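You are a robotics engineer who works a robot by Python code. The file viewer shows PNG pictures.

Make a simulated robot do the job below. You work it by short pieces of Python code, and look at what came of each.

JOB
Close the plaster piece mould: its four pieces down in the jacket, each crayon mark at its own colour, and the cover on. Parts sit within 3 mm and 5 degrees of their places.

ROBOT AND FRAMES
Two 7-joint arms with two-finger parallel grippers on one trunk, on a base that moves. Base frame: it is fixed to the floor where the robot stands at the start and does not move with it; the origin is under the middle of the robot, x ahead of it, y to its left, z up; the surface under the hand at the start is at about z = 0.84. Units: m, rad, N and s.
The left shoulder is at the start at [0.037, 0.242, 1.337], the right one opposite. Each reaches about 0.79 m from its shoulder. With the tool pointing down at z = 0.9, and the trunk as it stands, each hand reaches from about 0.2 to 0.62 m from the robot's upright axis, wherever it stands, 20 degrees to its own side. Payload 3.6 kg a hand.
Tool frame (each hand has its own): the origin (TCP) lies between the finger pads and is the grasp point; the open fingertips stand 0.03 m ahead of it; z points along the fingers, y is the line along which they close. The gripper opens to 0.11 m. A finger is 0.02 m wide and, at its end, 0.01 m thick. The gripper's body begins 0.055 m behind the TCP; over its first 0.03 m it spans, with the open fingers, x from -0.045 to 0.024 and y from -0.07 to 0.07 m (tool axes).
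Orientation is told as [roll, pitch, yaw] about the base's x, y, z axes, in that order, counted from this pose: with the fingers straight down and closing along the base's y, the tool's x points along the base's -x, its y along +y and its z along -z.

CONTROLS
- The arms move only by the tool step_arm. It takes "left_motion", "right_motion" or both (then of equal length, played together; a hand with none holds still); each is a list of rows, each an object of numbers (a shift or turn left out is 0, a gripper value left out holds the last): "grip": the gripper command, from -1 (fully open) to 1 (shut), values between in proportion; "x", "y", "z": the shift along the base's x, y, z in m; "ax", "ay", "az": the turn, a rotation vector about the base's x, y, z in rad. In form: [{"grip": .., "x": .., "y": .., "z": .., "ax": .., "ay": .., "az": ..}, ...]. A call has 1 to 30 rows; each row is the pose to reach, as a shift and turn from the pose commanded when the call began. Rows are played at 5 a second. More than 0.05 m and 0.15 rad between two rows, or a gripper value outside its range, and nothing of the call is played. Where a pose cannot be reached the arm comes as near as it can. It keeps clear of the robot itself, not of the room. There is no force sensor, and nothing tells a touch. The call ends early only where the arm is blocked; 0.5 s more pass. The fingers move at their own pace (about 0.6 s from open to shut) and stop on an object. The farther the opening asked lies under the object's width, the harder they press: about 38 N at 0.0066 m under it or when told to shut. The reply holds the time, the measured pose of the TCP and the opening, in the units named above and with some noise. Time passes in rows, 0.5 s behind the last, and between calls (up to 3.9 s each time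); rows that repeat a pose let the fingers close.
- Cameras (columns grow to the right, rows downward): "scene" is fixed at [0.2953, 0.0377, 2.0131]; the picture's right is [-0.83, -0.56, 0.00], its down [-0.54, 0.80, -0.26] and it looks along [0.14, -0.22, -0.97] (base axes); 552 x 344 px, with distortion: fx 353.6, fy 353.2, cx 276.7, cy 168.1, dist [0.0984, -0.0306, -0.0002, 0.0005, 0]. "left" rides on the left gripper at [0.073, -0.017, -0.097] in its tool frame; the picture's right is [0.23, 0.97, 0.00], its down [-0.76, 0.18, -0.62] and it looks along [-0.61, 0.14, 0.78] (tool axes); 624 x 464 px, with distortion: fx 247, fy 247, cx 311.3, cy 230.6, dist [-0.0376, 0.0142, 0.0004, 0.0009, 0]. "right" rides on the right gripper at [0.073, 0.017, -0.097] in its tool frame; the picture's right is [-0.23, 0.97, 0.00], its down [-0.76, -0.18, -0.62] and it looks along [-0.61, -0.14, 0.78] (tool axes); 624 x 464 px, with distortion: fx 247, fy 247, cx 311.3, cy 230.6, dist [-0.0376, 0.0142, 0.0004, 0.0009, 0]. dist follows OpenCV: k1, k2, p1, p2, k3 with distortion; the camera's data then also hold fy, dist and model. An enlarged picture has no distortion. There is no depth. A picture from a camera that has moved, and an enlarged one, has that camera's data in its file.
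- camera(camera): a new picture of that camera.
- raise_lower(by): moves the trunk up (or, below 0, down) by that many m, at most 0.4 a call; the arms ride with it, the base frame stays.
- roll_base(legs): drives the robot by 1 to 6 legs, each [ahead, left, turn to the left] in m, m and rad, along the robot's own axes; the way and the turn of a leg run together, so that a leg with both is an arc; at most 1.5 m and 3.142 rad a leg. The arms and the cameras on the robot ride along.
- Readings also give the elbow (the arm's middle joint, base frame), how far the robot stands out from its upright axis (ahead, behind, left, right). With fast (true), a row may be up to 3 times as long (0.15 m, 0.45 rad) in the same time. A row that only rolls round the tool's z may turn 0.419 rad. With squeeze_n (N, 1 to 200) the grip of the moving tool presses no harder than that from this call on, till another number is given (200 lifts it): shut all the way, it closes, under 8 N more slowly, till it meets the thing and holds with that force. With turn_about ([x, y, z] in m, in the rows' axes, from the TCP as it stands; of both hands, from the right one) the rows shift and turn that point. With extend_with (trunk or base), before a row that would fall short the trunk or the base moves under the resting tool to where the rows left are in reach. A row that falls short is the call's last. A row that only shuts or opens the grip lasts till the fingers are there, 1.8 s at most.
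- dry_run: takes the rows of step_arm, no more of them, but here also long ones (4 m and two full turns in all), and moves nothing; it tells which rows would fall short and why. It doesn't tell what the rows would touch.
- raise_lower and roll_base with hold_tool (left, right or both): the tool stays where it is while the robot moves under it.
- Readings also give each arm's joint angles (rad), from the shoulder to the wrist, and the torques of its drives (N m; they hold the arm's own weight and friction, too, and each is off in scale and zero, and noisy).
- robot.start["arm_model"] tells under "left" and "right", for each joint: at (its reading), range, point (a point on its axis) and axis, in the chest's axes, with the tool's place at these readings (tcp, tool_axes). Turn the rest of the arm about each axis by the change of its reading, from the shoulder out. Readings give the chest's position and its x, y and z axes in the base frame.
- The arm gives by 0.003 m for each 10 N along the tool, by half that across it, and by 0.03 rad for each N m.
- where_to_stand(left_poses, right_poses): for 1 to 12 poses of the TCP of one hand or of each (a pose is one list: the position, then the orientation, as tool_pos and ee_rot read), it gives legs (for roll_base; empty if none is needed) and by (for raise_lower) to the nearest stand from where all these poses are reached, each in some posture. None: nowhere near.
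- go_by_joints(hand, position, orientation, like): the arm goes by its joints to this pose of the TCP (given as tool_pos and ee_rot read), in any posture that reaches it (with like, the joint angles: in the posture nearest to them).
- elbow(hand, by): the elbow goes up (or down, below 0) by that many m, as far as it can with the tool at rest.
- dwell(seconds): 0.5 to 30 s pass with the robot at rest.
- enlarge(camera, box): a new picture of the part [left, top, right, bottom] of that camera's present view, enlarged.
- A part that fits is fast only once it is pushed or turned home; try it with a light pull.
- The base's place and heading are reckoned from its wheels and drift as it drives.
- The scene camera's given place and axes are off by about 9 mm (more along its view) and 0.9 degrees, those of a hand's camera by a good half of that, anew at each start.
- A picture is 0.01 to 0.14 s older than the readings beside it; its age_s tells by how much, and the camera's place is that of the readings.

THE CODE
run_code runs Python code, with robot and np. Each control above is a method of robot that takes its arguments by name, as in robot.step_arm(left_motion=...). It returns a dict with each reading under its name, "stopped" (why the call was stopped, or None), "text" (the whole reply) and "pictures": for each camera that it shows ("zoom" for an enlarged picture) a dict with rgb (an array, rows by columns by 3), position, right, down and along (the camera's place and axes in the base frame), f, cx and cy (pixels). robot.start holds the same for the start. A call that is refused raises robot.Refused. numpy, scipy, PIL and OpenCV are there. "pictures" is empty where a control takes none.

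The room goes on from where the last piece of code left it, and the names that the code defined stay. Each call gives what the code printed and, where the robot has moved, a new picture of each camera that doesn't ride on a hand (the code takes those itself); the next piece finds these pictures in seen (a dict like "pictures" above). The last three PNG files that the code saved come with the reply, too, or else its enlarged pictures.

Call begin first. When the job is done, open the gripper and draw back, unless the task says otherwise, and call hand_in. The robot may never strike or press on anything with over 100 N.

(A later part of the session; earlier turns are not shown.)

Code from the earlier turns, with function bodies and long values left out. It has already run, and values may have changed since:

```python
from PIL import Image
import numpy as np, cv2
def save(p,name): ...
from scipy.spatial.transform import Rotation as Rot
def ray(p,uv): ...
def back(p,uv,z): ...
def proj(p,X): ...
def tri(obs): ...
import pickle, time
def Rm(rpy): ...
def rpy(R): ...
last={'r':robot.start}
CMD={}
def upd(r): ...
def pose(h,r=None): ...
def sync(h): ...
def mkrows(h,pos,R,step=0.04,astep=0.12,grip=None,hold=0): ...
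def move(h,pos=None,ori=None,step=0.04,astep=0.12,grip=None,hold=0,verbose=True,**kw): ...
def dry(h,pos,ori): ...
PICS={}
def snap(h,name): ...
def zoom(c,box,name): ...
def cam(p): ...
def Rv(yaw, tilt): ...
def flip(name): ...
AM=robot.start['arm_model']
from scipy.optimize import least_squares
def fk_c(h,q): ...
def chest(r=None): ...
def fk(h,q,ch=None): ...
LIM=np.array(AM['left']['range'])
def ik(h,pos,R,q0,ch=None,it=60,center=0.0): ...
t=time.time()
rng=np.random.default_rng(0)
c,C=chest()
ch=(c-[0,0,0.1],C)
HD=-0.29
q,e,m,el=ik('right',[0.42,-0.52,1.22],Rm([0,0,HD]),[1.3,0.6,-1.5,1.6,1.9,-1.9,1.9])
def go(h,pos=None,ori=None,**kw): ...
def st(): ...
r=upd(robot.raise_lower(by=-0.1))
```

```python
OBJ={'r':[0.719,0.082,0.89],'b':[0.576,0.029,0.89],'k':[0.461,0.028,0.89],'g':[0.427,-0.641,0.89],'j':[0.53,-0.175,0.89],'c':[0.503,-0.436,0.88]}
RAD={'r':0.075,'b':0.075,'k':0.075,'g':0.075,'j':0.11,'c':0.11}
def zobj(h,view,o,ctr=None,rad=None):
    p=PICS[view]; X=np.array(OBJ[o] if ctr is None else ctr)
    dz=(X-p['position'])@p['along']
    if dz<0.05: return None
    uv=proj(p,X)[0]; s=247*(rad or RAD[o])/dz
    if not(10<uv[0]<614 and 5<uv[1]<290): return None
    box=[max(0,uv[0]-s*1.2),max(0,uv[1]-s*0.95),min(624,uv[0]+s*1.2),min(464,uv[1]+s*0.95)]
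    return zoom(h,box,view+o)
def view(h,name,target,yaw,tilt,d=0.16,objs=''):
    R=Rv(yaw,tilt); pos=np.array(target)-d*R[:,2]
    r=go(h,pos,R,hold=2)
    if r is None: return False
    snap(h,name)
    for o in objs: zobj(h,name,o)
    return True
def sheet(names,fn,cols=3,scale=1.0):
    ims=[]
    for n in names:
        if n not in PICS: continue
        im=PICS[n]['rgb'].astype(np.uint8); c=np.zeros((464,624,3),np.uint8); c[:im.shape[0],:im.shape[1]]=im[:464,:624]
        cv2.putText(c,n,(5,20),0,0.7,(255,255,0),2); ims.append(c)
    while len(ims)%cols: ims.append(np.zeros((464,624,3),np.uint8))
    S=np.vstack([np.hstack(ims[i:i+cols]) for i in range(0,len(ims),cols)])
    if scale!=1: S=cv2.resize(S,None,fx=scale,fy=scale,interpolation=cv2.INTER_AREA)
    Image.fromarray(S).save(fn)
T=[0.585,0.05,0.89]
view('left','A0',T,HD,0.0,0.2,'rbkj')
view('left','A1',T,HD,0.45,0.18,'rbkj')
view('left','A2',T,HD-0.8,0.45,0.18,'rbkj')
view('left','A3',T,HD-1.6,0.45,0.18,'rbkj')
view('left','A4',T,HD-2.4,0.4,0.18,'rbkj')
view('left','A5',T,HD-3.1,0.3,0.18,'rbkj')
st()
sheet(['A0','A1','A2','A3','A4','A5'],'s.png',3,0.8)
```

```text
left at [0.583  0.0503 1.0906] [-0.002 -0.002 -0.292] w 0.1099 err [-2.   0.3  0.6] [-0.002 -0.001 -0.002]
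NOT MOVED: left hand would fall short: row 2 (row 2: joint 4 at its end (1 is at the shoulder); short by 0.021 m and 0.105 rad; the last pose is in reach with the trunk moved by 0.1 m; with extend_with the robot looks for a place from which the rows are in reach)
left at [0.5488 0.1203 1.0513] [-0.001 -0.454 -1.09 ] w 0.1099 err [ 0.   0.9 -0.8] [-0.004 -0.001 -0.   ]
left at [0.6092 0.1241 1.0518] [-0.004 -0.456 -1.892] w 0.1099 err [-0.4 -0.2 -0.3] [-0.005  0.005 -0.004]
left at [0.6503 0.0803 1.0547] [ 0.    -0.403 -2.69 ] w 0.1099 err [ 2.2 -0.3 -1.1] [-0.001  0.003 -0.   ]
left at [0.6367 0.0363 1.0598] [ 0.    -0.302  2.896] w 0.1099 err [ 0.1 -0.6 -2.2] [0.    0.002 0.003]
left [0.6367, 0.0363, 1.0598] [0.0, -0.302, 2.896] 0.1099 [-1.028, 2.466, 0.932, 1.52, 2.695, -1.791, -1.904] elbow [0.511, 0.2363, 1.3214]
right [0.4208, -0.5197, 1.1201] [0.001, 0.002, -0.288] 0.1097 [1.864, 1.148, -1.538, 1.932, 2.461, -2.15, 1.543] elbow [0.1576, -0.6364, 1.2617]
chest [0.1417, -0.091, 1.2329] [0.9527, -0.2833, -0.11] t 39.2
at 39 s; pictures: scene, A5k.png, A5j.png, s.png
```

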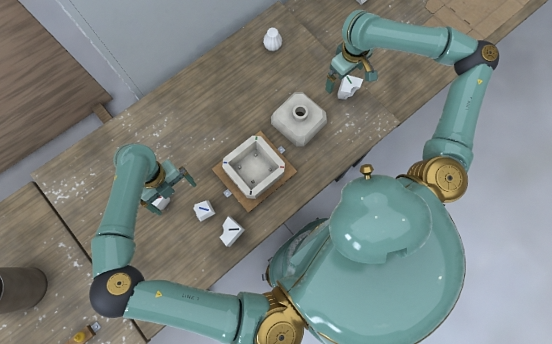

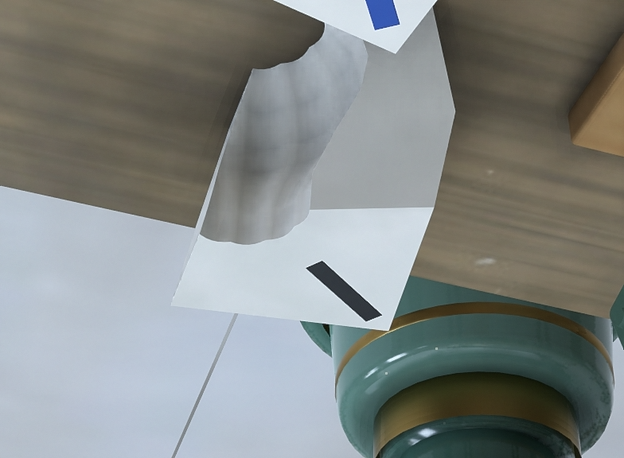

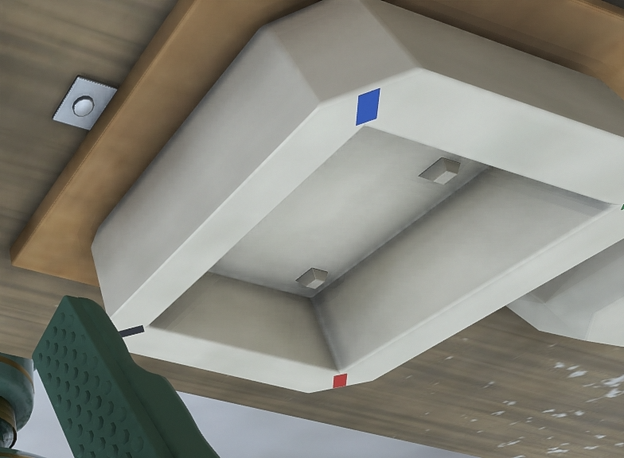

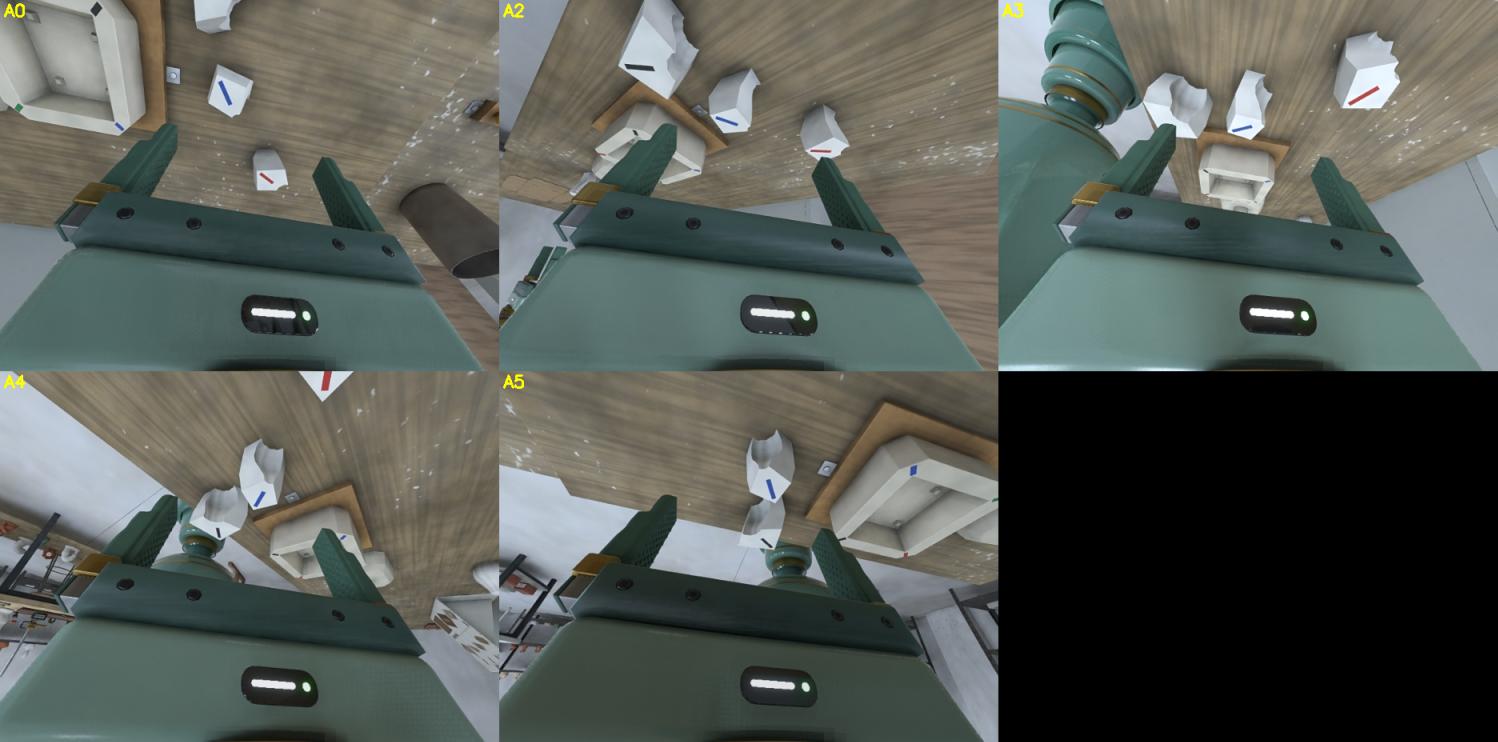

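```python
def snap(h,name,sv=False):
    r=upd(robot.camera(camera=h)); p=r['pictures'][h]
    p['hand']=h; p['read']={k:v for k,v in last['r'].items() if k not in('pictures','text','arm_model')}
    PICS[name]=p
    if sv: save(p,name+'.png')
    return p
def zoom(c,box,name,sv=False):
    r=upd(robot.enlarge(camera=c,box=[int(b) for b in box])); p=r['pictures']['zoom']
    p['hand']=c; p['read']={k:v for k,v in last['r'].items() if k not in('pictures','text','arm_model')}
    PICS[name]=p
    if sv: save(p,name+'.png')
    return p
Tr=[0.715,0.085,0.89]
view('left','A6',Tr,HD-2.0,0.15,0.17,'rbk')
view('left','A7',Tr,HD-0.6,0.0,0.17,'rbk')
view('left','A8',Tr,HD+0.6,0.35,0.17,'rbk')
view('left','A9',[0.63,0.05,0.89],HD+1.3,0.35,0.18,'rbk')
view('left','A10',[0.52,0.03,0.89],HD+0.9,0.1,0.18,'rbkj')
view('left','A11',[0.5,0.03,0.89],HD,0.0,0.18,'rbkj')
st()
sheet(['A6','A7','A8','A9','A10','A11'],'s.png',3,0.8)
```

```text
left at [0.732  0.1035 1.0568] [-0.002 -0.147 -2.286] w 0.1099 err [ 0.3 -0.6 -1.3] [ 0.004 -0.     0.004]
left at [0.7159 0.0838 1.0594] [-0.003  0.001 -0.886] w 0.1099 err [ 0.9 -1.2 -0.6] [-0.001  0.003  0.004]
left at [0.6596 0.0662 1.049 ] [-0.003 -0.353  0.309] w 0.1099 err [ 0.1 -1.  -0.7] [-0.002 -0.004 -0.002]
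NOT MOVED: left hand would fall short: row 3 (row 3: joint 2, 7 at its end (1 is at the shoulder); short by 0.007 m and 0.052 rad; another posture of the arm reaches the last pose; with extend_with the robot looks for a place from which the rows are in reach)
left at [0.5053 0.0197 1.0671] [-0.004 -0.099  0.612] w 0.1099 err [ 0. -0. -2.] [-0.004 -0.001  0.002]
left at [0.4997 0.0282 1.0695] [-0.005  0.001 -0.288] w 0.1099 err [-0.3 -1.8 -0.5] [-0.005  0.002  0.002]
left [0.4997, 0.0282, 1.0695] [-0.005, 0.001, -0.288] 0.1099 [-0.817, 2.246, 0.927, 2.327, 2.211, -1.456, 1.682] elbow [0.4656, 0.3043, 1.3501]
right [0.4208, -0.5198, 1.1199] [0.001, 0.002, -0.288] 0.1097 [1.848, 1.148, -1.538, 1.932, 2.445, -2.136, 1.534] elbow [0.1582, -0.634, 1.262]
chest [0.14, -0.0904, 1.2372] [0.953, -0.2834, -0.1068] t 51.3
at 51 s; pictures: scene, s.png
```

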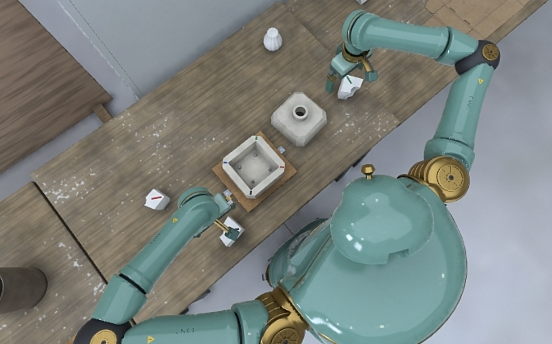

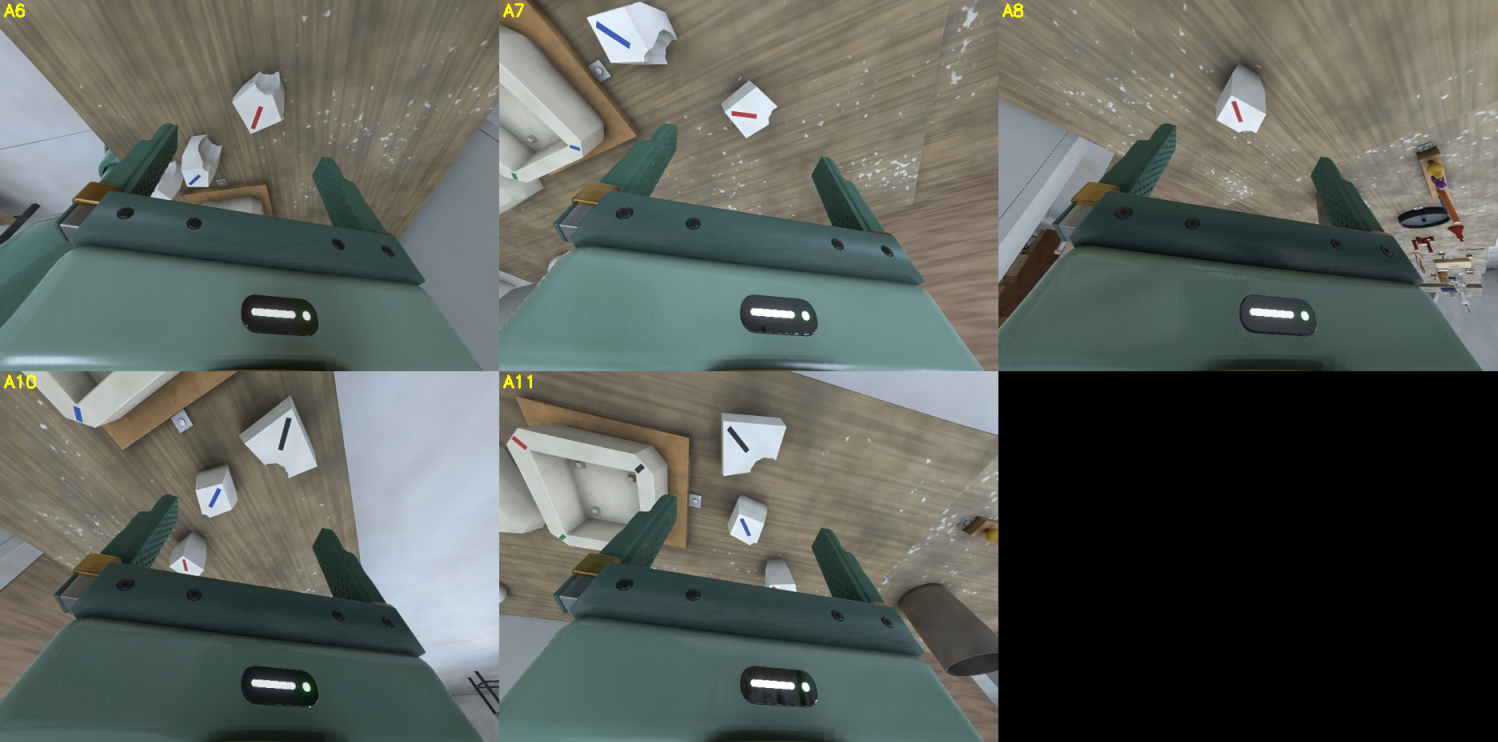

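```python
Tj=[0.53,-0.175,0.89]
view('left','B0',[0.55,-0.175,0.89],HD,0.0,0.18,'jkbc')
view('left','B1',Tj,HD-0.8,0.1,0.17,'jkbc')
view('left','B2',Tj,HD-1.6,0.1,0.17,'jkbc')
view('left','B3',Tj,HD-2.4,0.1,0.17,'jkbc')
view('left','B4',[0.52,-0.10,0.89],HD-3.1,0.2,0.18,'jkbc')
view('left','B5',[0.47,0.02,0.89],HD-2.6,0.3,0.17,'jkb')
st()
sheet(['B0','B1','B2','B3','B4','B5'],'s.png',3,0.8)
```

```text
NOT MOVED: left hand would fall short: row 2, 3 (row 2: joint 1, 2 at its end (1 is at the shoulder); short by 0.023 m and 0.0 rad; another posture of the arm reaches the last pose; with extend_with the robot looks for a place from which the rows are in reach)
NOT MOVED: left hand would fall short: row 2, 3 (row 2: joint 1, 2 at its end (1 is at the shoulder); short by 0.004 m and 0.017 rad; another posture of the arm reaches the last pose; with extend_with the robot looks for a place from which the rows are in reach)
NOT MOVED: left hand would fall short: row 5, 6 (row 5: joint 1, 2 at its end (1 is at the shoulder); short by 0.031 m and 0.262 rad; another posture of the arm reaches the last pose; with extend_with the robot looks for a place from which the rows are in reach)
NOT MOVED: left hand would fall short: row 6, 7, 8, 9 (row 6: joint 1, 2 at its end (1 is at the shoulder); short by 0.008 m and 0.07 rad; another posture of the arm reaches the last pose; with extend_with the robot looks for a place from which the rows are in reach)
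NOT MOVED: left hand would fall short: row 9, 10, 11 (row 9: joint 1, 2 at its end (1 is at the shoulder); short by 0.003 m and 0.035 rad; another posture of the arm reaches the last pose; with extend_with the robot looks for a place from which the rows are in reach)
left at [0.5179 0.031  1.0504] [-0.003 -0.303 -2.884] w 0.1099 err [-0.8 -1.5 -2. ] [0.002 0.004 0.005]
left [0.5179, 0.031, 1.0504] [-0.003, -0.303, -2.884] 0.1099 [-0.934, 2.244, 0.892, 2.07, 2.492, -1.456, -1.26] elbow [0.4781, 0.2986, 1.3273]
right [0.4205, -0.5196, 1.1201] [0.001, 0.002, -0.288] 0.1097 [1.838, 1.147, -1.536, 1.93, 2.433, -2.128, 1.527] elbow [0.1584, -0.6314, 1.2657]
chest [0.1399, -0.0912, 1.2394] [0.9533, -0.2835, -0.1043] t 56.4
at 56 s; pictures: scene, s.png
```

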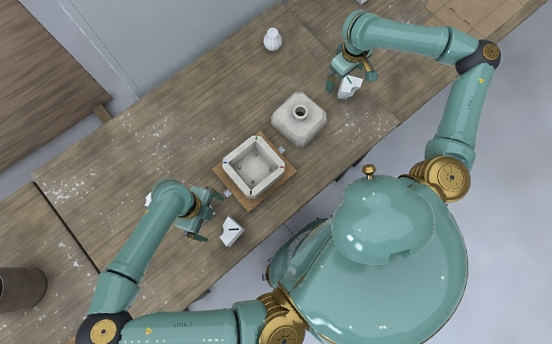

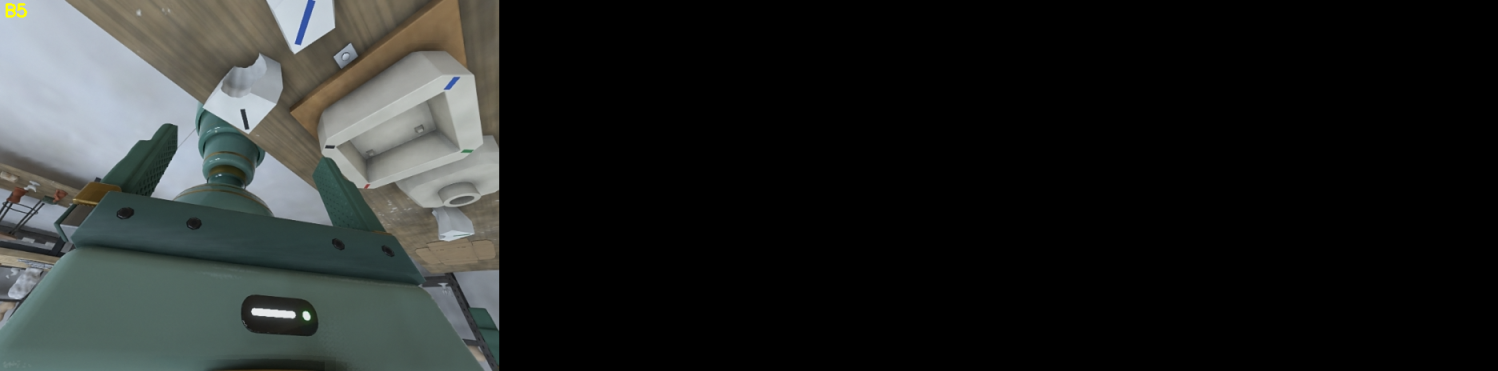

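```python
go('left',[0.58,0.15,1.17],[0,0,HD-1.2]); st()
q,e,m,el=ik('left',[0.60,0.08,1.17],Rm([0,0,HD-1.2]),[1.6,0.7,-1.7,1.8,2.0,-1.7,0.8]);print(q,e,m,el)
try:
    r=upd(robot.go_by_joints(hand='left',position=[0.60,0.08,1.17],orientation=[0,0,HD-1.2],like=list(map(float,q))))
    print(r['stopped']); sync('left'); st()
except robot.Refused as ex: print('refused',ex)
```

```text
left at [0.5798 0.1499 1.1683] [-0.006 -0.001 -1.491] w 0.1099 err [-0.2 -0.1 -1.7] [-0.001  0.006 -0.001]
left [0.5798, 0.1499, 1.1683] [-0.006, -0.001, -1.491] 0.1099 [-0.248, 2.131, 0.45, 2.0, 2.578, -1.672, -0.089] elbow [0.3832, 0.3595, 1.3969]
right [0.4206, -0.5196, 1.1202] [0.001, 0.002, -0.288] 0.1097 [1.833, 1.147, -1.536, 1.93, 2.428, -2.124, 1.525] elbow [0.157, -0.63, 1.263]
chest [0.1389, -0.0906, 1.2416] [0.9534, -0.2836, -0.1034] t 59.3
[ 2.2265  1.0177 -1.8778  1.9028  2.5602 -2.0108  0.3185] 4.9746473558068974e-05 0.3021180077266492 [0.4554 0.329  1.3309]
None
left [0.6009, 0.0804, 1.1702] [0.001, 0.003, -1.49] 0.1099 [2.199, 1.021, -1.834, 1.901, 2.573, -2.049, 0.346] elbow [0.4591, 0.3287, 1.3256]
right [0.4203, -0.5195, 1.1204] [0.001, 0.002, -0.288] 0.1097 [1.812, 1.147, -1.503, 1.93, 2.438, -2.147, 1.541] elbow [0.1575, -0.6318, 1.2597]
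chest [0.1396, -0.0898, 1.2398] [0.9533, -0.2835, -0.1042] t 63.7
at 64 s; pictures: scene
```

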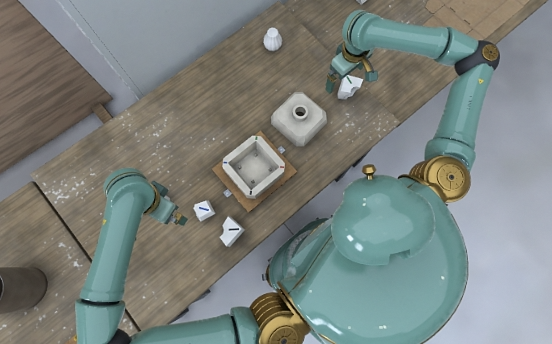

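```python
view('left','B0',[0.55,-0.175,0.89],HD,0.0,0.18,'jkbc')
view('left','B1',Tj,HD-0.8,0.1,0.17,'jkbc')
view('left','B2',Tj,HD-1.6,0.1,0.17,'jkbc')
view('left','B3',Tj,HD-2.4,0.1,0.17,'jkbc')
view('left','B4',[0.52,-0.14,0.89],HD-3.1,0.1,0.18,'jkbc')
st()
sheet(['B0','B1','B2','B3','B4','B5'],'s.png',3,0.8)
```

```text
left at [ 0.5504 -0.1738  1.0691] [ 0.006 -0.001 -0.287] w 0.1099 err [ 0.4  1.2 -0.9] [ 0.005 -0.003  0.003]
left at [ 0.5221 -0.1598  1.0592] [-0.003 -0.104 -1.09 ] w 0.1099 err [-0.1  0.2  0. ] [-0.005  0.001 -0.   ]
left at [ 0.5346 -0.1588  1.0597] [-0.005 -0.098 -1.892] w 0.1099 err [-0.7  0.1  0.5] [ 0.003  0.004 -0.002]
left at [ 0.5462 -0.1667  1.0583] [-0.004 -0.107 -2.694] w 0.1099 err [ 0.9  0.9 -0.9] [ 0.001  0.008 -0.004]
left at [ 0.536  -0.1442  1.069 ] [ 0.001 -0.106  2.893] w 0.1099 err [-1.4  0.2 -0.1] [ 0.001  0.006 -0.   ]
left [0.536, -0.1442, 1.069] [0.001, -0.106, 2.893] 0.1099 [1.669, 0.396, -1.51, 1.723, 2.356, -2.026, -1.091] elbow [0.541, 0.1404, 1.2403]
right [0.4206, -0.5198, 1.1202] [0.001, 0.002, -0.288] 0.1097 [1.82, 1.147, -1.522, 1.93, 2.428, -2.129, 1.529] elbow [0.1591, -0.6325, 1.2636]
chest [0.1389, -0.0908, 1.2423] [0.9534, -0.2836, -0.1031] t 74.3
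at 74 s; pictures: scene, s.png
```

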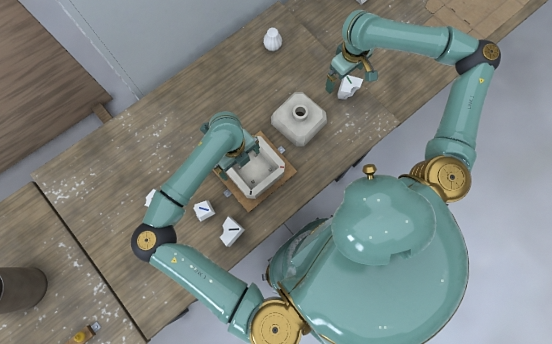

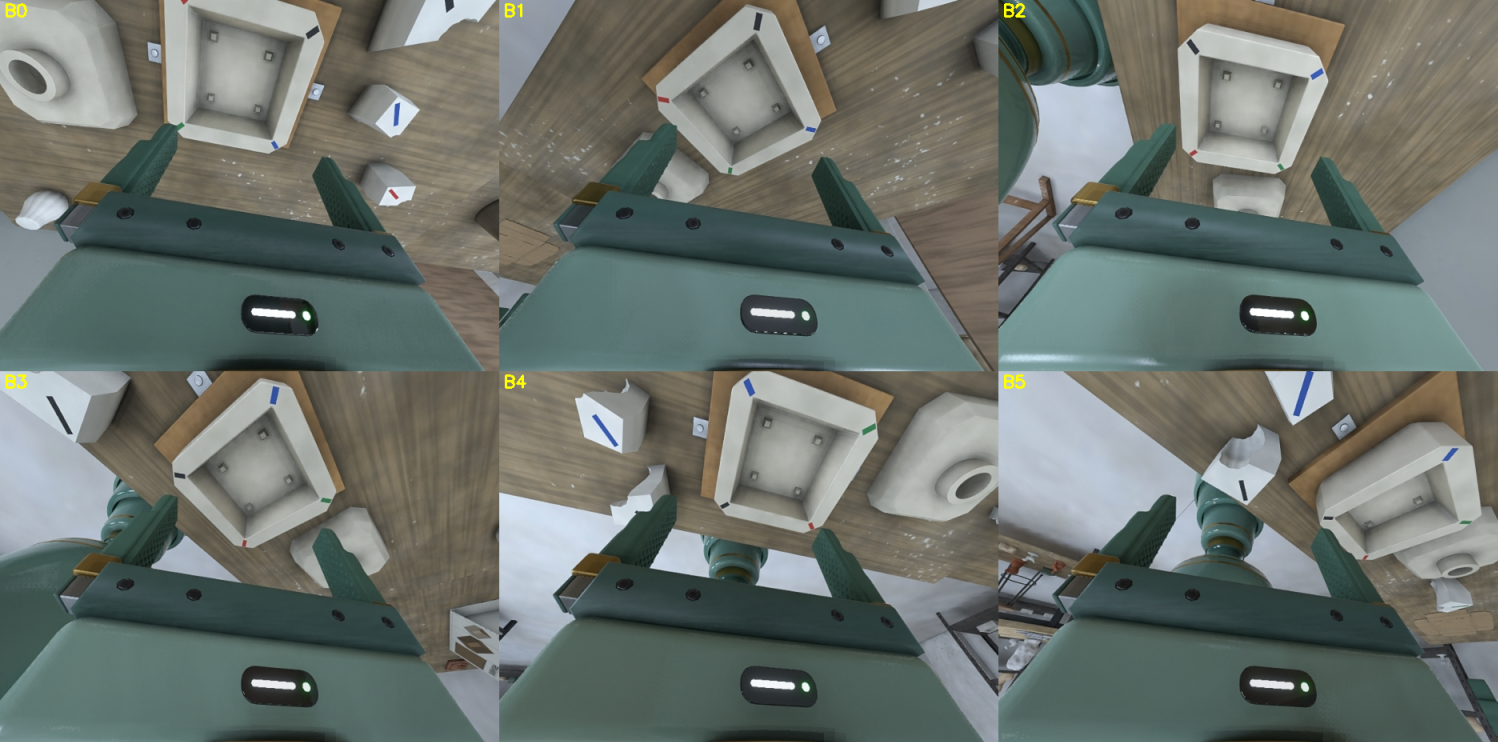

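```python
go('left',[0.60,0.08,1.10],[0,0,HD-1.2])
go('left',[0.62,0.20,1.10],[0,0,HD-1.0]); st()
Tg=[0.427,-0.641,0.89]
view('right','C0',Tg,HD,0.0,0.18,'gc')
view('right','C1',Tg,HD+0.7,0.35,0.17,'gc')
view('right','C2',Tg,HD-0.6,0.3,0.17,'gc')
view('right','C3',Tg,HD-1.4,0.35,0.17,'gc')
view('right','C4',Tg,HD-2.2,0.35,0.17,'gc')
view('right','C5',Tg,HD-3.1,0.2,0.17,'gc')
st()
sheet(['C0','C1','C2','C3','C4','C5'],'s.png',3,0.8)
```

```text
left at [0.599  0.0816 1.0998] [ 0.002 -0.005 -1.486] w 0.1099 err [-1.   1.6 -0.2] [-0.005 -0.002  0.004]
left at [0.6187 0.1999 1.0982] [-0.001 -0.005 -1.294] w 0.1099 err [-1.3 -0.1 -1.8] [-0.005 -0.    -0.004]
left [0.6187, 0.1999, 1.0982] [-0.001, -0.005, -1.294] 0.1099 [2.021, 1.337, -1.819, 1.883, 2.335, -1.995, 0.195] elbow [0.4045, 0.3928, 1.2665]
right [0.4204, -0.5196, 1.1203] [0.001, 0.002, -0.288] 0.1097 [1.82, 1.147, -1.522, 1.93, 2.428, -2.129, 1.529] elbow [0.1555, -0.6298, 1.2616]
chest [0.1388, -0.0906, 1.2423] [0.9534, -0.2836, -0.1029] t 79.2
right at [ 0.4264 -0.6419  1.0684] [ 0.001  0.002 -0.288] w 0.1097 err [-0.6 -0.9 -1.6] [0.002 0.002 0.002]
right at [ 0.3742 -0.6649  1.0484] [ 0.002 -0.347  0.407] w 0.1097 err [ 0.7 -0.7 -1.3] [ 0.001  0.003 -0.002]
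right at [ 0.3989 -0.6017  1.051 ] [-0.002 -0.302 -0.892] w 0.1097 err [ 3.5  0.3 -1.4] [-0.003  0.    -0.003]
right at [ 0.4342 -0.5824  1.0485] [-0.001 -0.355 -1.69 ] w 0.1097 err [ 0.3  0.7 -1.2] [-0.005  0.002 -0.   ]
NOT MOVED: right hand would fall short: row 3 (row 3: joint 3, 7 at its end (1 is at the shoulder); short by 0.01 m and 0.209 rad; another posture of the arm reaches the last pose; with extend_with the robot looks for a place from which the rows are in reach)
NOT MOVED: right hand would fall short: row 3, 4, 5, 6 (row 3: joint 3, 7 at its end (1 is at the shoulder); short by 0.01 m and 0.279 rad; another posture of the arm reaches the last pose; with extend_with the robot looks for a place from which the rows are in reach)
left [0.6187, 0.1996, 1.098] [0.001, -0.001, -1.292] 0.1099 [2.019, 1.335, -1.819, 1.885, 2.332, -1.993, 0.195] elbow [0.4024, 0.3939, 1.2667]
right [0.4342, -0.5824, 1.0485] [-0.001, -0.355, -1.69] 0.1097 [1.609, 1.093, -1.532, 1.878, 2.025, -2.203, 2.937] elbow [0.1764, -0.6283, 1.2306]
chest [0.1378, -0.091, 1.2426] [0.9535, -0.2836, -0.1024] t 87.2
at 87 s; pictures: scene, s.png
```

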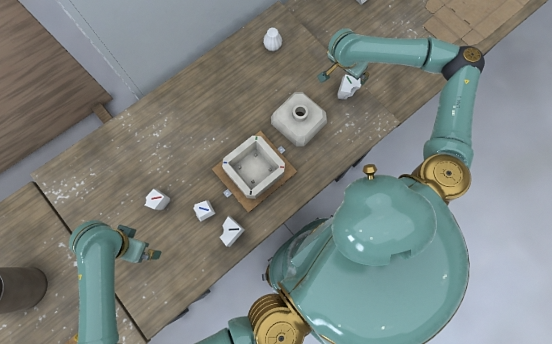

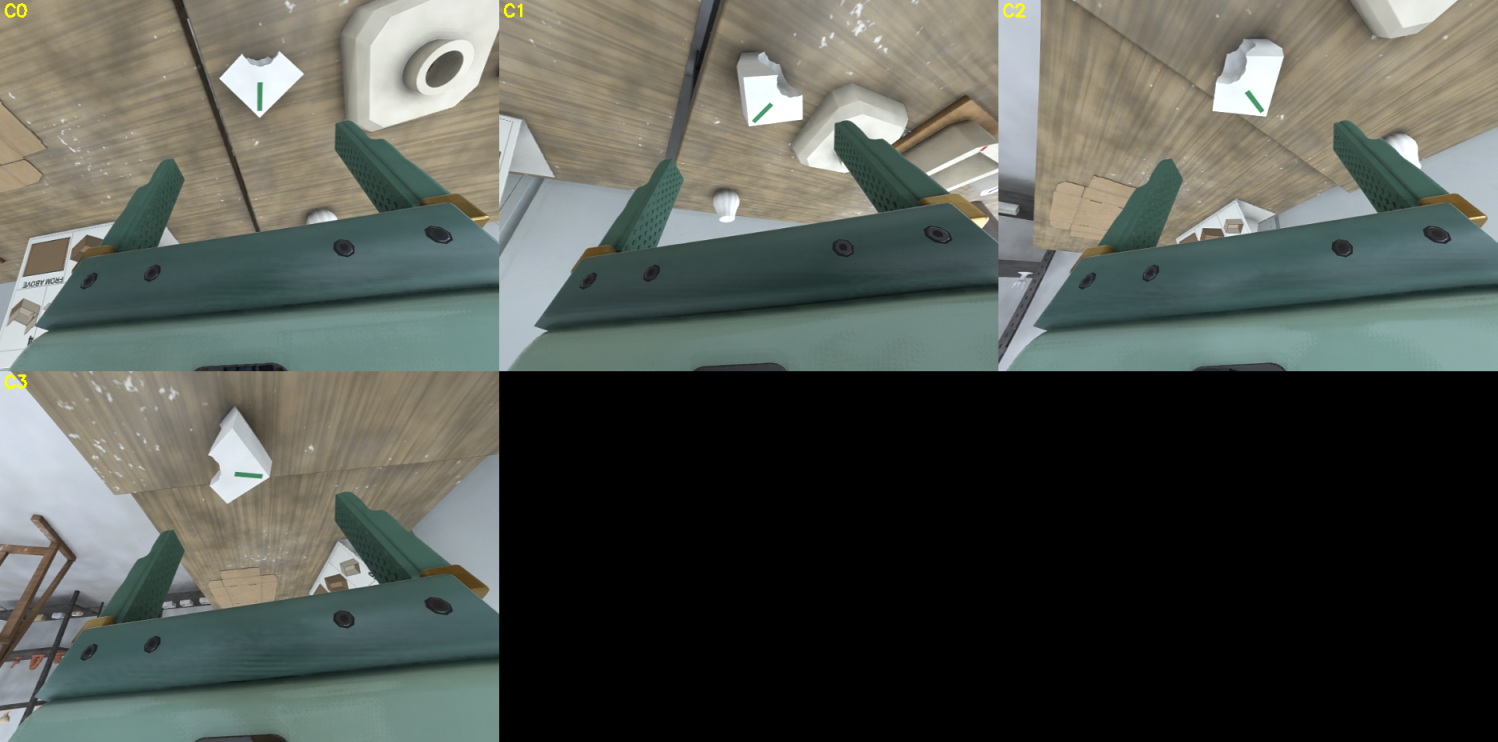

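```python
go('right',[0.43,-0.64,1.07],[0,0,HD])
view('right','C4',Tg,HD+1.5,0.35,0.17,'gc')
view('right','C5',Tg,HD+2.4,0.3,0.17,'gc')
Tc=[0.503,-0.436,0.89]
view('right','C6',Tc,HD+2.4,0.1,0.19,'gcj')
view('right','C7',Tc,HD+1.3,0.2,0.19,'gcj')
view('right','C8',Tc,HD,0.0,0.19,'gcj')
view('right','D0',[0.55,-0.175,0.89],HD,0.0,0.18,'jc')
view('right','D1',Tj,HD+0.8,0.1,0.17,'jc')
view('right','D2',Tj,HD+1.6,0.1,0.17,'jc')
view('right','D3',Tj,HD+2.4,0.1,0.17,'jc')
view('right','D4',Tj,HD+3.1,0.1,0.17,'jckb')
st()
sheet(['C4','C5','C6','C7','C8','D0','D1','D2','D3','D4'],'s.png',4,0.65)
```

```text
right at [ 0.4319 -0.6396  1.0676] [ 0.    -0.001 -0.292] w 0.1097 err [ 1.9  0.4 -2.4] [-0.    -0.001 -0.002]
right at [ 0.4069 -0.6943  1.0476] [-0.001 -0.348  1.209] w 0.1097 err [ 0.5  1.2 -2.1] [-0.002 -0.    -0.001]
right at [ 0.4532 -0.6842  1.0513] [ 0.001 -0.302  2.112] w 0.1097 err [ 0.4 -0.1 -1.1] [0.001 0.002 0.002]
right at [ 0.513  -0.4544  1.078 ] [-0.002 -0.101  2.106] w 0.1097 err [ 0.3 -2.1 -1.1] [ 0.002 -0.001 -0.004]
right at [ 0.4825 -0.4669  1.0756] [ 0.001 -0.199  1.007] w 0.1097 err [-0.4  1.1 -0.6] [-0.     0.001 -0.003]
right at [ 0.5042 -0.4358  1.0789] [-0.004 -0.001 -0.289] w 0.1097 err [ 1.2  0.2 -1.1] [-0.004  0.     0.001]
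right at [ 0.551  -0.1719  1.0704] [-0.002 -0.001 -0.29 ] w 0.1097 err [1.  3.1 0.4] [-0.002 -0.    -0.   ]
right at [ 0.5161 -0.1834  1.0585] [ 0.005 -0.098  0.509] w 0.1097 err [ 0.9 -0.1 -0.7] [ 0.003  0.004 -0.001]
right at [ 0.5262 -0.1914  1.0583] [ 0.    -0.106  1.309] w 0.1097 err [ 0.6 -0.  -0.9] [ 0.006 -0.002 -0.001]
right at [ 0.5389 -0.1889  1.0582] [-0.003 -0.103  2.11 ] w 0.1097 err [ 0.2  0.7 -1. ] [ 0.004 -0.001 -0.   ]
right at [ 0.5493 -0.1819  1.0576] [ 0.002 -0.103  2.806] w 0.1097 err [ 3.3 -1.4 -1.6] [-0.001  0.003 -0.004]
left [0.6187, 0.1998, 1.0979] [0.001, -0.001, -1.292] 0.1099 [2.028, 1.337, -1.817, 1.885, 2.342, -2.004, 0.202] elbow [0.4046, 0.3951, 1.2658]
right [0.5493, -0.1819, 1.0576] [0.002, -0.103, 2.806] 0.1097 [1.412, 0.033, -1.178, 1.396, 2.295, -2.47, -0.843] elbow [0.3862, -0.3982, 1.1683]
chest [0.1389, -0.09, 1.2412] [0.9533, -0.2835, -0.1044] t 113.5
at 113 s; pictures: scene, s.png
```

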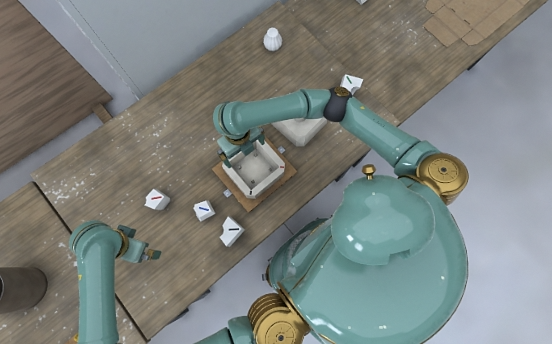

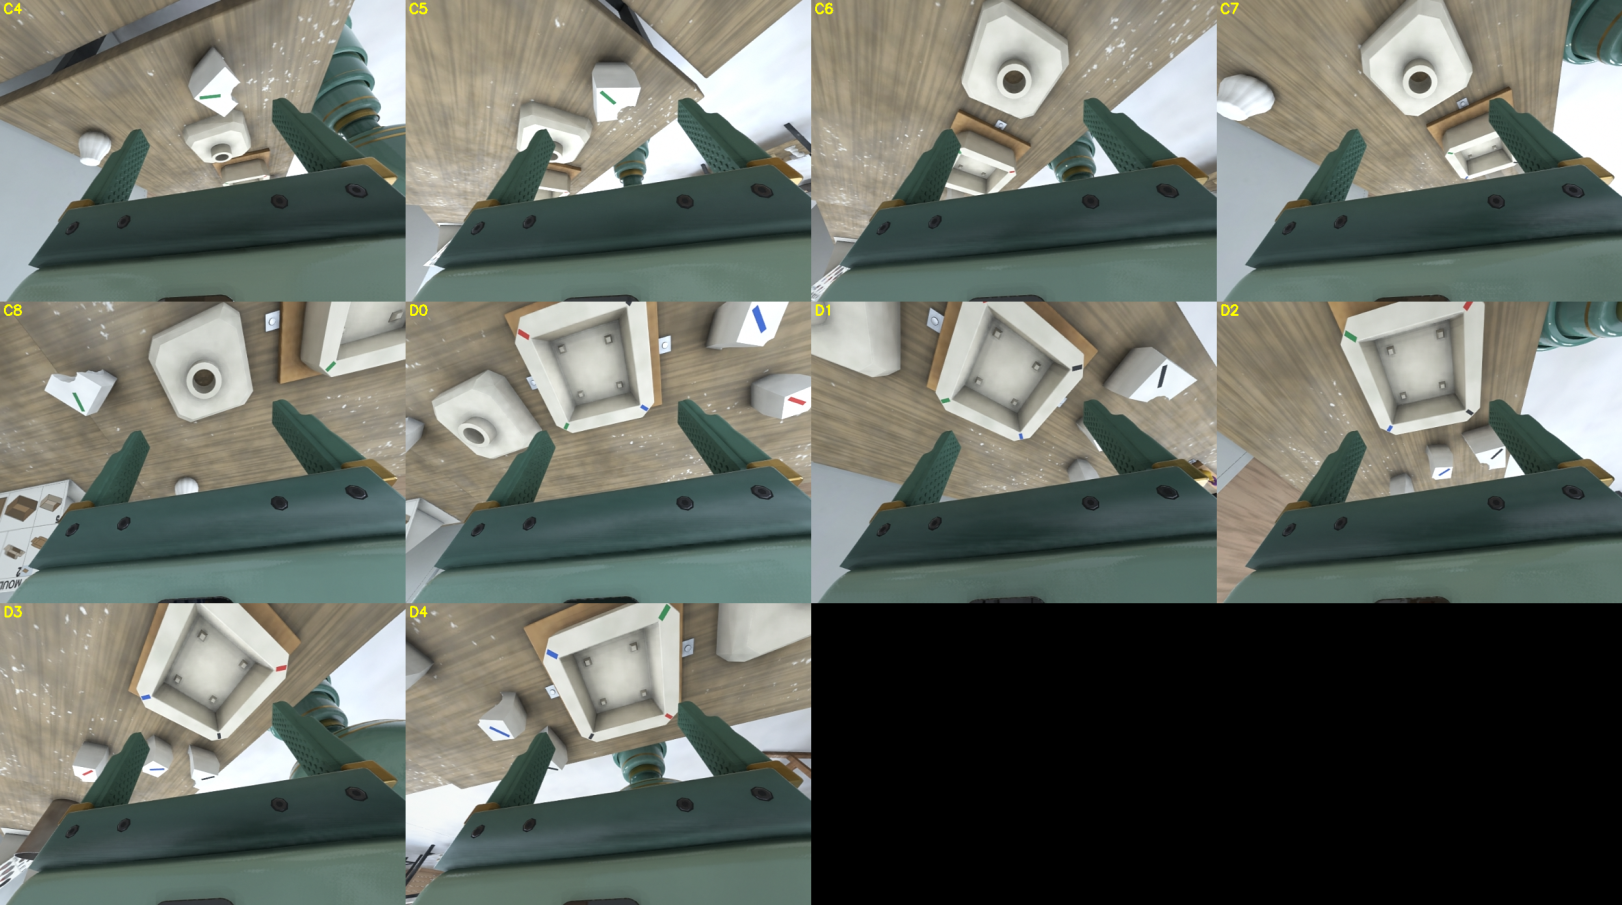

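```python
go('right',[0.50,-0.40,1.09],[0,0,HD+1.0])
go('right',[0.47,-0.62,1.09],[0,0,HD-0.2])
go('right',[0.45,-0.70,1.08],Rv(HD-0.55,0.8))
p=snap('right','card',True); flip('card'); st()
```

```text
right at [ 0.4992 -0.4005  1.0889] [ 0.005 -0.005  0.705] w 0.1097 err [-0.8 -0.5 -1.1] [ 0.007 -0.001 -0.005]
right at [ 0.4714 -0.6195  1.0896] [-0.003  0.004 -0.494] w 0.1097 err [ 1.4  0.5 -0.4] [-0.001  0.005 -0.004]
right at [ 0.4503 -0.6992  1.079 ] [ 0.004 -0.797 -0.842] w 0.1097 err [ 0.3  0.8 -1. ] [ 0.004 -0.     0.001]
left [0.6184, 0.1996, 1.0982] [0.001, -0.001, -1.292] 0.1099 [2.028, 1.337, -1.817, 1.885, 2.342, -2.004, 0.202] elbow [0.4046, 0.3951, 1.2658]
right [0.4503, -0.6992, 1.079] [0.004, -0.797, -0.842] 0.1097 [1.607, 1.422, -1.583, 1.96, 1.176, -1.396, 1.669] elbow [0.0756, -0.6409, 1.2328]
chest [0.1386, -0.0903, 1.2413] [0.9533, -0.2835, -0.1041] t 121.9
at 122 s; pictures: scene, card.png
```

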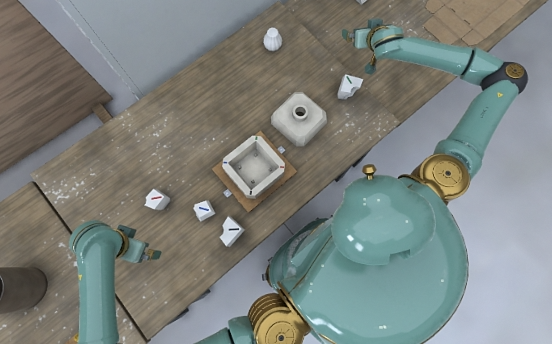

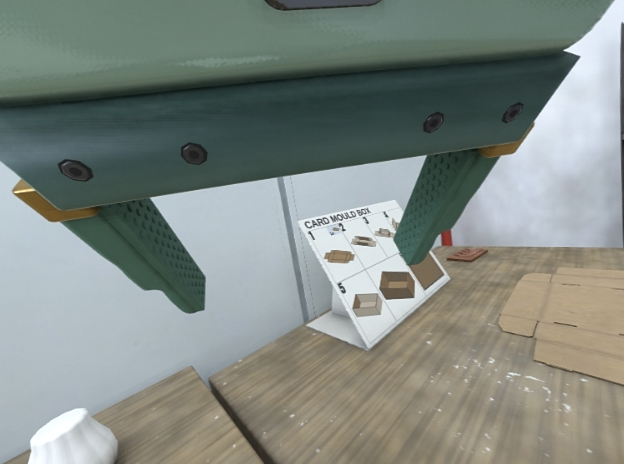

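```python
go('right',[0.43,-0.62,1.10],[0,0,HD])
P=PICS
M0={}
for k,obs in {'r':[('A7',(306,144)),('A6',(321,146)),('A8',(299,140))],'b':[('A0',(280,116)),('A2',(285,151)),('A5',(340,147))],
 'k':[('A11',(299,86)),('A10',(356,79)),('A2',(176,85))],'g':[('C0',(325,120)),('C1',(330,141)),('C3',(310,130))],
 'jk':[('B1',(322,26)),('B2',(244,59))],'jr':[('B1',(205,125)),('B2',(244,191))],'jb':[('B1',(390,161)),('B2',(399,92))],'jg':[('B1',(289,214)),('B2',(352,209))]}.items():
    X,res=tri([(P[n],np.array(uv)) for n,uv in obs]); M0[k]=X; print(k,X,res)
def findmark(p,X,col,L):
    uv=proj(p,X)[0]; dz=(X-p['position'])@p['along']
    if dz<0.03: return None
    s=p['f']/dz; im=p['rgb'].astype(np.float32); H,W=im.shape[:2]
    if not(0<uv[0]<W and 0<uv[1]<H): return None
    R_,G_,B_=im[...,0],im[...,1],im[...,2]
    if col=='r': m=(R_>G_+50)&(R_>B_+50)&(abs(G_-B_)<30)
    elif col=='b': m=(B_>R_+55)&(B_>G_+35)
    elif col=='g': m=(G_>R_+35)&(G_>B_+20)
    else: m=(im.max(2)<105)&(B_>=R_-2)&(B_>=G_-3)
    n,lab,stt,cen=cv2.connectedComponentsWithStats(m.astype(np.uint8))
    best=None
    for i in range(1,n):
        d=np.linalg.norm(cen[i]-uv)
        if d>0.012*s or stt[i,4]<0.15*L*0.004*s*s or stt[i,4]>3*L*0.005*s*s: continue
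        x,y,w,h=stt[i,:4]
        if x<4 or y<4 or x+w>W-4 or y+h>H-4: continue
        if best is None or d<best[0]: best=(d,i)
    if best is None: return None
    mk=(lab==best[1]).astype(np.uint8)
    d1=cv2.dilate(mk,np.ones((5,5),np.uint8)); ring=(cv2.dilate(mk,np.ones((7,7),np.uint8))>0)&(d1==0)
    ch=im[...,1] if col=='r' else im[...,0]
    wv=np.median(ch[ring]); 
    if np.percentile(ch[ring],8)<wv*0.75 or wv<130: return None
    dv=np.percentile(ch[mk>0],30)
    a=np.clip((wv-ch)/(wv-dv),0,1)*d1; a[a<0.12]=0
    yy,xx=np.nonzero(a); w=a[yy,xx]
    # area-correct centroid on the horizontal plane
    Xp=back(p,np.c_[xx,yy],X[2]); dd=(Xp-p['position'])@p['along']; w2=w*dd**3
    c=(Xp*w2[:,None]).sum(0)/w2.sum()
    C_=np.cov((Xp[:,:2]-c[:2]).T,aweights=w2); ev,evec=np.linalg.eigh(C_)
    return dict(uv=proj(p,c)[0],s=s,len=np.sqrt(12*ev[::-1]),dirpt=proj(p,c+np.r_[evec[:,1],0]*0.01)[0],n=w.sum())
import re
def viewof(n): return re.match(r'[A-Z]+\d+',n).group(0)
OBS=[]
for n,p in P.items():
    if n[0] not in 'ABCD': continue
    for k,X in M0.items():
        f=findmark(p,X,k[-1],0.012 if len(k)==2 else 0.025)
        if f: OBS.append((n,k,f))
print(len(OBS))
best={}
for n,k,f in OBS:
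    key=(viewof(n),k)
    if key not in best or f['s']>best[key][2]['s']: best[key]=(n,k,f)
OBS=list(best.values()); print(len(OBS))
for k in M0: print(k,[(n,np.round(f['len']*1000,1).tolist()) for n,kk,f in OBS if kk==k])
```

```text
right at [ 0.4309 -0.6192  1.1002] [ 0.002  0.    -0.287] w 0.1097 err [0.9 0.8 0.2] [ 0.002 -0.001  0.003]
r [0.7194 0.0742 0.9135] [array([-0.2,  0.1]), array([0.5, 0.1]), array([ 0.6, -0.1])]
b [0.5744 0.0182 0.9111] [array([0.4, 0.4]), array([-0.9,  0.1]), array([-0.2, -0.5])]
k [0.459  0.019  0.9128] [array([-0.3,  0.9]), array([-1.1,  0.9]), array([-2. , -1.7])]
g [ 0.4263 -0.6255  0.9127] [array([-0.1,  3. ]), array([-0.9,  0.7]), array([-3.8, -1.4])]
jk [ 0.482  -0.1062  0.9139] [array([-0.3,  0.9]), array([-0.4, -0.8])]
jr [ 0.4467 -0.2327  0.915 ] [array([ 0.1, -0. ]), array([-0. ,  0.1])]
jb [ 0.6087 -0.1411  0.9154] [array([-0.3,  0.6]), array([-0.1, -0.8])]
jg [ 0.5705 -0.2618  0.9235] [array([ 0.1, -0.1]), array([0. , 0.1])]
111
70
r [('A0r', [31.3, 5.9]), ('A2r', [31.2, 5.9]), ('A3r', [31.5, 6.0]), ('A6r', [31.5, 5.9]), ('A7r', [31.4, 5.9]), ('A8r', [31.4, 5.9]), ('A10r', [31.3, 5.9]), ('B0', [30.7, 5.8]), ('D3', [33.4, 6.2])]
b [('A0b', [31.8, 5.9]), ('A2b', [31.7, 6.0]), ('A3b', [32.0, 6.0]), ('A4k', [31.6, 5.9]), ('A5b', [31.6, 5.9]), ('A6b', [32.0, 6.0]), ('A7b', [32.1, 6.0]), ('A10b', [31.8, 5.9]), ('A11b', [31.7, 5.9]), ('B0b', [31.5, 6.0]), ('B4b', [31.9, 6.0]), ('D2', [33.4, 6.6]), ('D3', [33.5, 6.7]), ('D4b', [33.8, 6.5])]
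k [('A2k', [31.7, 6.0]), ('A4k', [31.2, 5.9]), ('A5k', [31.2, 5.9]), ('A10k', [31.5, 5.9]), ('A11k', [31.5, 5.9]), ('B5k', [31.6, 5.9]), ('B3k', [31.7, 6.1]), ('D2', [33.0, 6.2]), ('D3', [33.2, 6.4])]
g [('C0g', [33.3, 6.1]), ('C1g', [33.5, 6.2]), ('C2g', [33.3, 6.2]), ('C3g', [33.3, 6.3]), ('C4g', [33.2, 6.3]), ('C5g', [33.2, 6.2]), ('C8g', [33.6, 6.4])]
jk [('A0j', [13.0, 6.0]), ('A2j', [13.0, 6.0]), ('A3j', [13.0, 6.1]), ('A4j', [12.8, 6.0]), ('A11j', [13.0, 5.9]), ('B5j', [12.9, 6.1]), ('B0j', [12.9, 5.9]), ('B1', [12.9, 5.9]), ('B2j', [12.9, 6.0]), ('B3j', [13.0, 6.0]), ('D1j', [13.5, 6.3])]
jr [('A11', [13.3, 6.1]), ('B1j', [13.0, 6.0]), ('C6j', [13.5, 6.4]), ('D0j', [13.7, 6.3])]
jb [('A0j', [12.8, 6.0]), ('A2j', [12.7, 6.0]), ('A3j', [12.9, 6.0]), ('A4j', [12.8, 5.9]), ('A5j', [12.8, 5.9]), ('A7', [12.9, 6.1]), ('B5j', [12.8, 6.0]), ('B2j', [12.8, 5.9]), ('B3', [12.8, 5.9]), ('B4', [12.8, 5.8]), ('D4j', [13.6, 6.3])]
jg [('A3j', [12.1, 5.7]), ('A7', [14.7, 6.3]), ('B5j', [12.6, 5.7]), ('B4c', [12.5, 5.7]), ('C7j', [13.0, 6.2])]
at 124 s; pictures: scene
```

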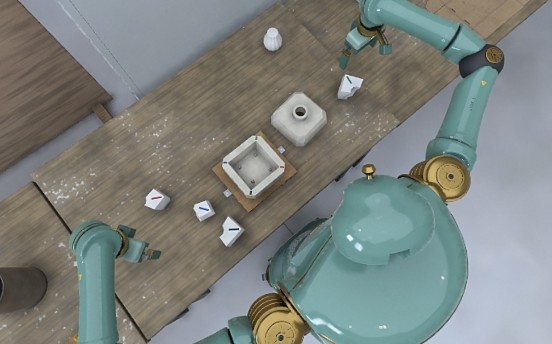

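```python
HE={'left':np.zeros(6),'right':np.zeros(6)}
VP={}
def corr(p,he=None,vp=None,name=None):
    he=HE[p['hand']] if he is None else he
    if vp is None: vp=VP.get(viewof(name),np.zeros(6)) if name else np.zeros(6)
    Rc=np.stack([p['right'],p['down'],p['along']],1); U,_,Vt=np.linalg.svd(Rc); Rc=U@Vt
    pos=p['position']+Rc@he[:3]+vp[:3]
    Rn=Rot.from_rotvec(vp[3:]).as_matrix()@Rc@Rot.from_rotvec(he[3:]).as_matrix()
    q=dict(p); q.update(position=pos,right=Rn[:,0],down=Rn[:,1],along=Rn[:,2]); return q
def CP(n): return corr(PICS[n],name=n) if PICS[n]['hand']!='scene' else PICS[n]
def normc(p,uv):
    d=ray(p,uv); Rc=np.stack([p['right'],p['down'],p['along']],1); c=np.linalg.solve(Rc,d.T).T; return c[:,:2]/c[:,2:]
def bundle(obs,X0,fixHE=False):
    # obs: (picname,key,uv,sigma_px)
    keys=sorted(set(o[1] for o in obs)); views=sorted(set(viewof(o[0]) for o in obs))
    ki=np.array([keys.index(o[1]) for o in obs]); vi=np.array([views.index(viewof(o[0])) for o in obs])
    hi=np.array([0 if PICS[o[0]]['hand']=='left' else 1 for o in obs])
    nn=np.array([normc(PICS[o[0]],o[2])[0] for o in obs]); sg=np.array([o[3]/PICS[o[0]]['f'] for o in obs])
    pos=np.array([PICS[o[0]]['position'] for o in obs])
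    Rc=Rot.from_matrix(np.array([np.stack([PICS[o[0]][a] for a in('right','down','along')],1) for o in obs]))
    nk,nv=len(keys),len(views)
    def unpack(x): return x[:12].reshape(2,6),x[12:12+3*nk].reshape(nk,3),x[12+3*nk:].reshape(nv,6)
    def f(x,raw=False):
        he,X,vp=unpack(x)
        c=pos+Rc.apply(he[hi,:3])+vp[vi,:3]; Rn=Rot.from_rotvec(vp[vi,3:])*Rc*Rot.from_rotvec(he[hi,3:])
        q=Rn.inv().apply(X[ki]-c); r=(q[:,:2]/q[:,2:]-nn)
        if raw: return r*q[:,2:]
        r=r/sg[:,None]; rr=np.linalg.norm(r,axis=1,keepdims=True); r=r/np.sqrt(np.sqrt(1+(rr/2)**2))
        return np.r_[r.ravel(),(vp/[.0003,.0003,.0003,.001,.001,.001]).ravel(),(he/[.006,.006,.006,.012,.012,.012]).ravel()]
    x0=np.r_[HE['left'],HE['right'],np.array([X0[k] for k in keys]).ravel(),np.array([VP.get(v,np.zeros(6)) for v in views]).ravel()]
    s=least_squares(f,x0,x_scale=0.001)
    he,X,vp=unpack(s.x); HE['left'],HE['right']=he[0].copy(),he[1].copy()
    for v,a in zip(views,vp): VP[v]=a.copy()
    cov=np.linalg.inv(s.jac.T@s.jac); sd=np.sqrt(np.diag(cov))
    print('HE',he*1000,'\nsd',sd[:12].reshape(2,6)*1000,'vp rms',np.sqrt((vp**2).mean(0))*1000)
    return dict(zip(keys,X)),f(s.x,True)*1000,dict(zip(keys,sd[12:12+3*nk].reshape(nk,3)))
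ob=[(n,k,f['uv'],0.3 if P[n]['f']<250 else 0.5) for n,k,f in OBS]
M1,res,sd=bundle(ob,M0)
for k in M1: print(k,M1[k],sd[k]*1000)
print(np.sqrt((res**2).mean()),[(o[0],o[1],np.round(r,1)) for o,r in zip(ob,res) if np.linalg.norm(r)>0.4])
```

```text
HE [[-2.2943  2.6107 -6.9795 -7.6343  6.2882  1.0829]
 [-3.1774  2.4907  8.4503  3.6133  4.8702  7.0501]] 
sd [[0.2054 0.554  0.4979 0.8166 0.7207 0.7048]
 [0.5203 1.1241 0.6194 3.2819 1.6665 1.3815]] vp rms [0.283  0.2121 0.173  0.6705 0.8363 0.5739]
b [0.5743 0.0189 0.9175] [0.1297 0.1259 0.6402]
g [ 0.4278 -0.6286  0.9183] [0.1792 0.198  0.6638]
jb [ 0.6084 -0.1414  0.9207] [0.1415 0.169  0.6745]
jg [ 0.5727 -0.2691  0.9206] [0.2297 0.3876 0.7303]
jk [ 0.4812 -0.1058  0.9206] [0.1396 0.1514 0.6801]
jr [ 0.4454 -0.2331  0.9208] [0.2324 0.3788 0.8336]
k [0.4584 0.0182 0.9174] [0.1553 0.1562 0.6616]
r [0.7191 0.0732 0.9174] [0.2077 0.1801 0.6438]
0.11629982894382218 [('D2', 'b', array([0.2, 0.5])), ('D3', 'k', array([ 0.6, -0.2]))]
at 124 s; pictures: none, as the robot has not moved
```

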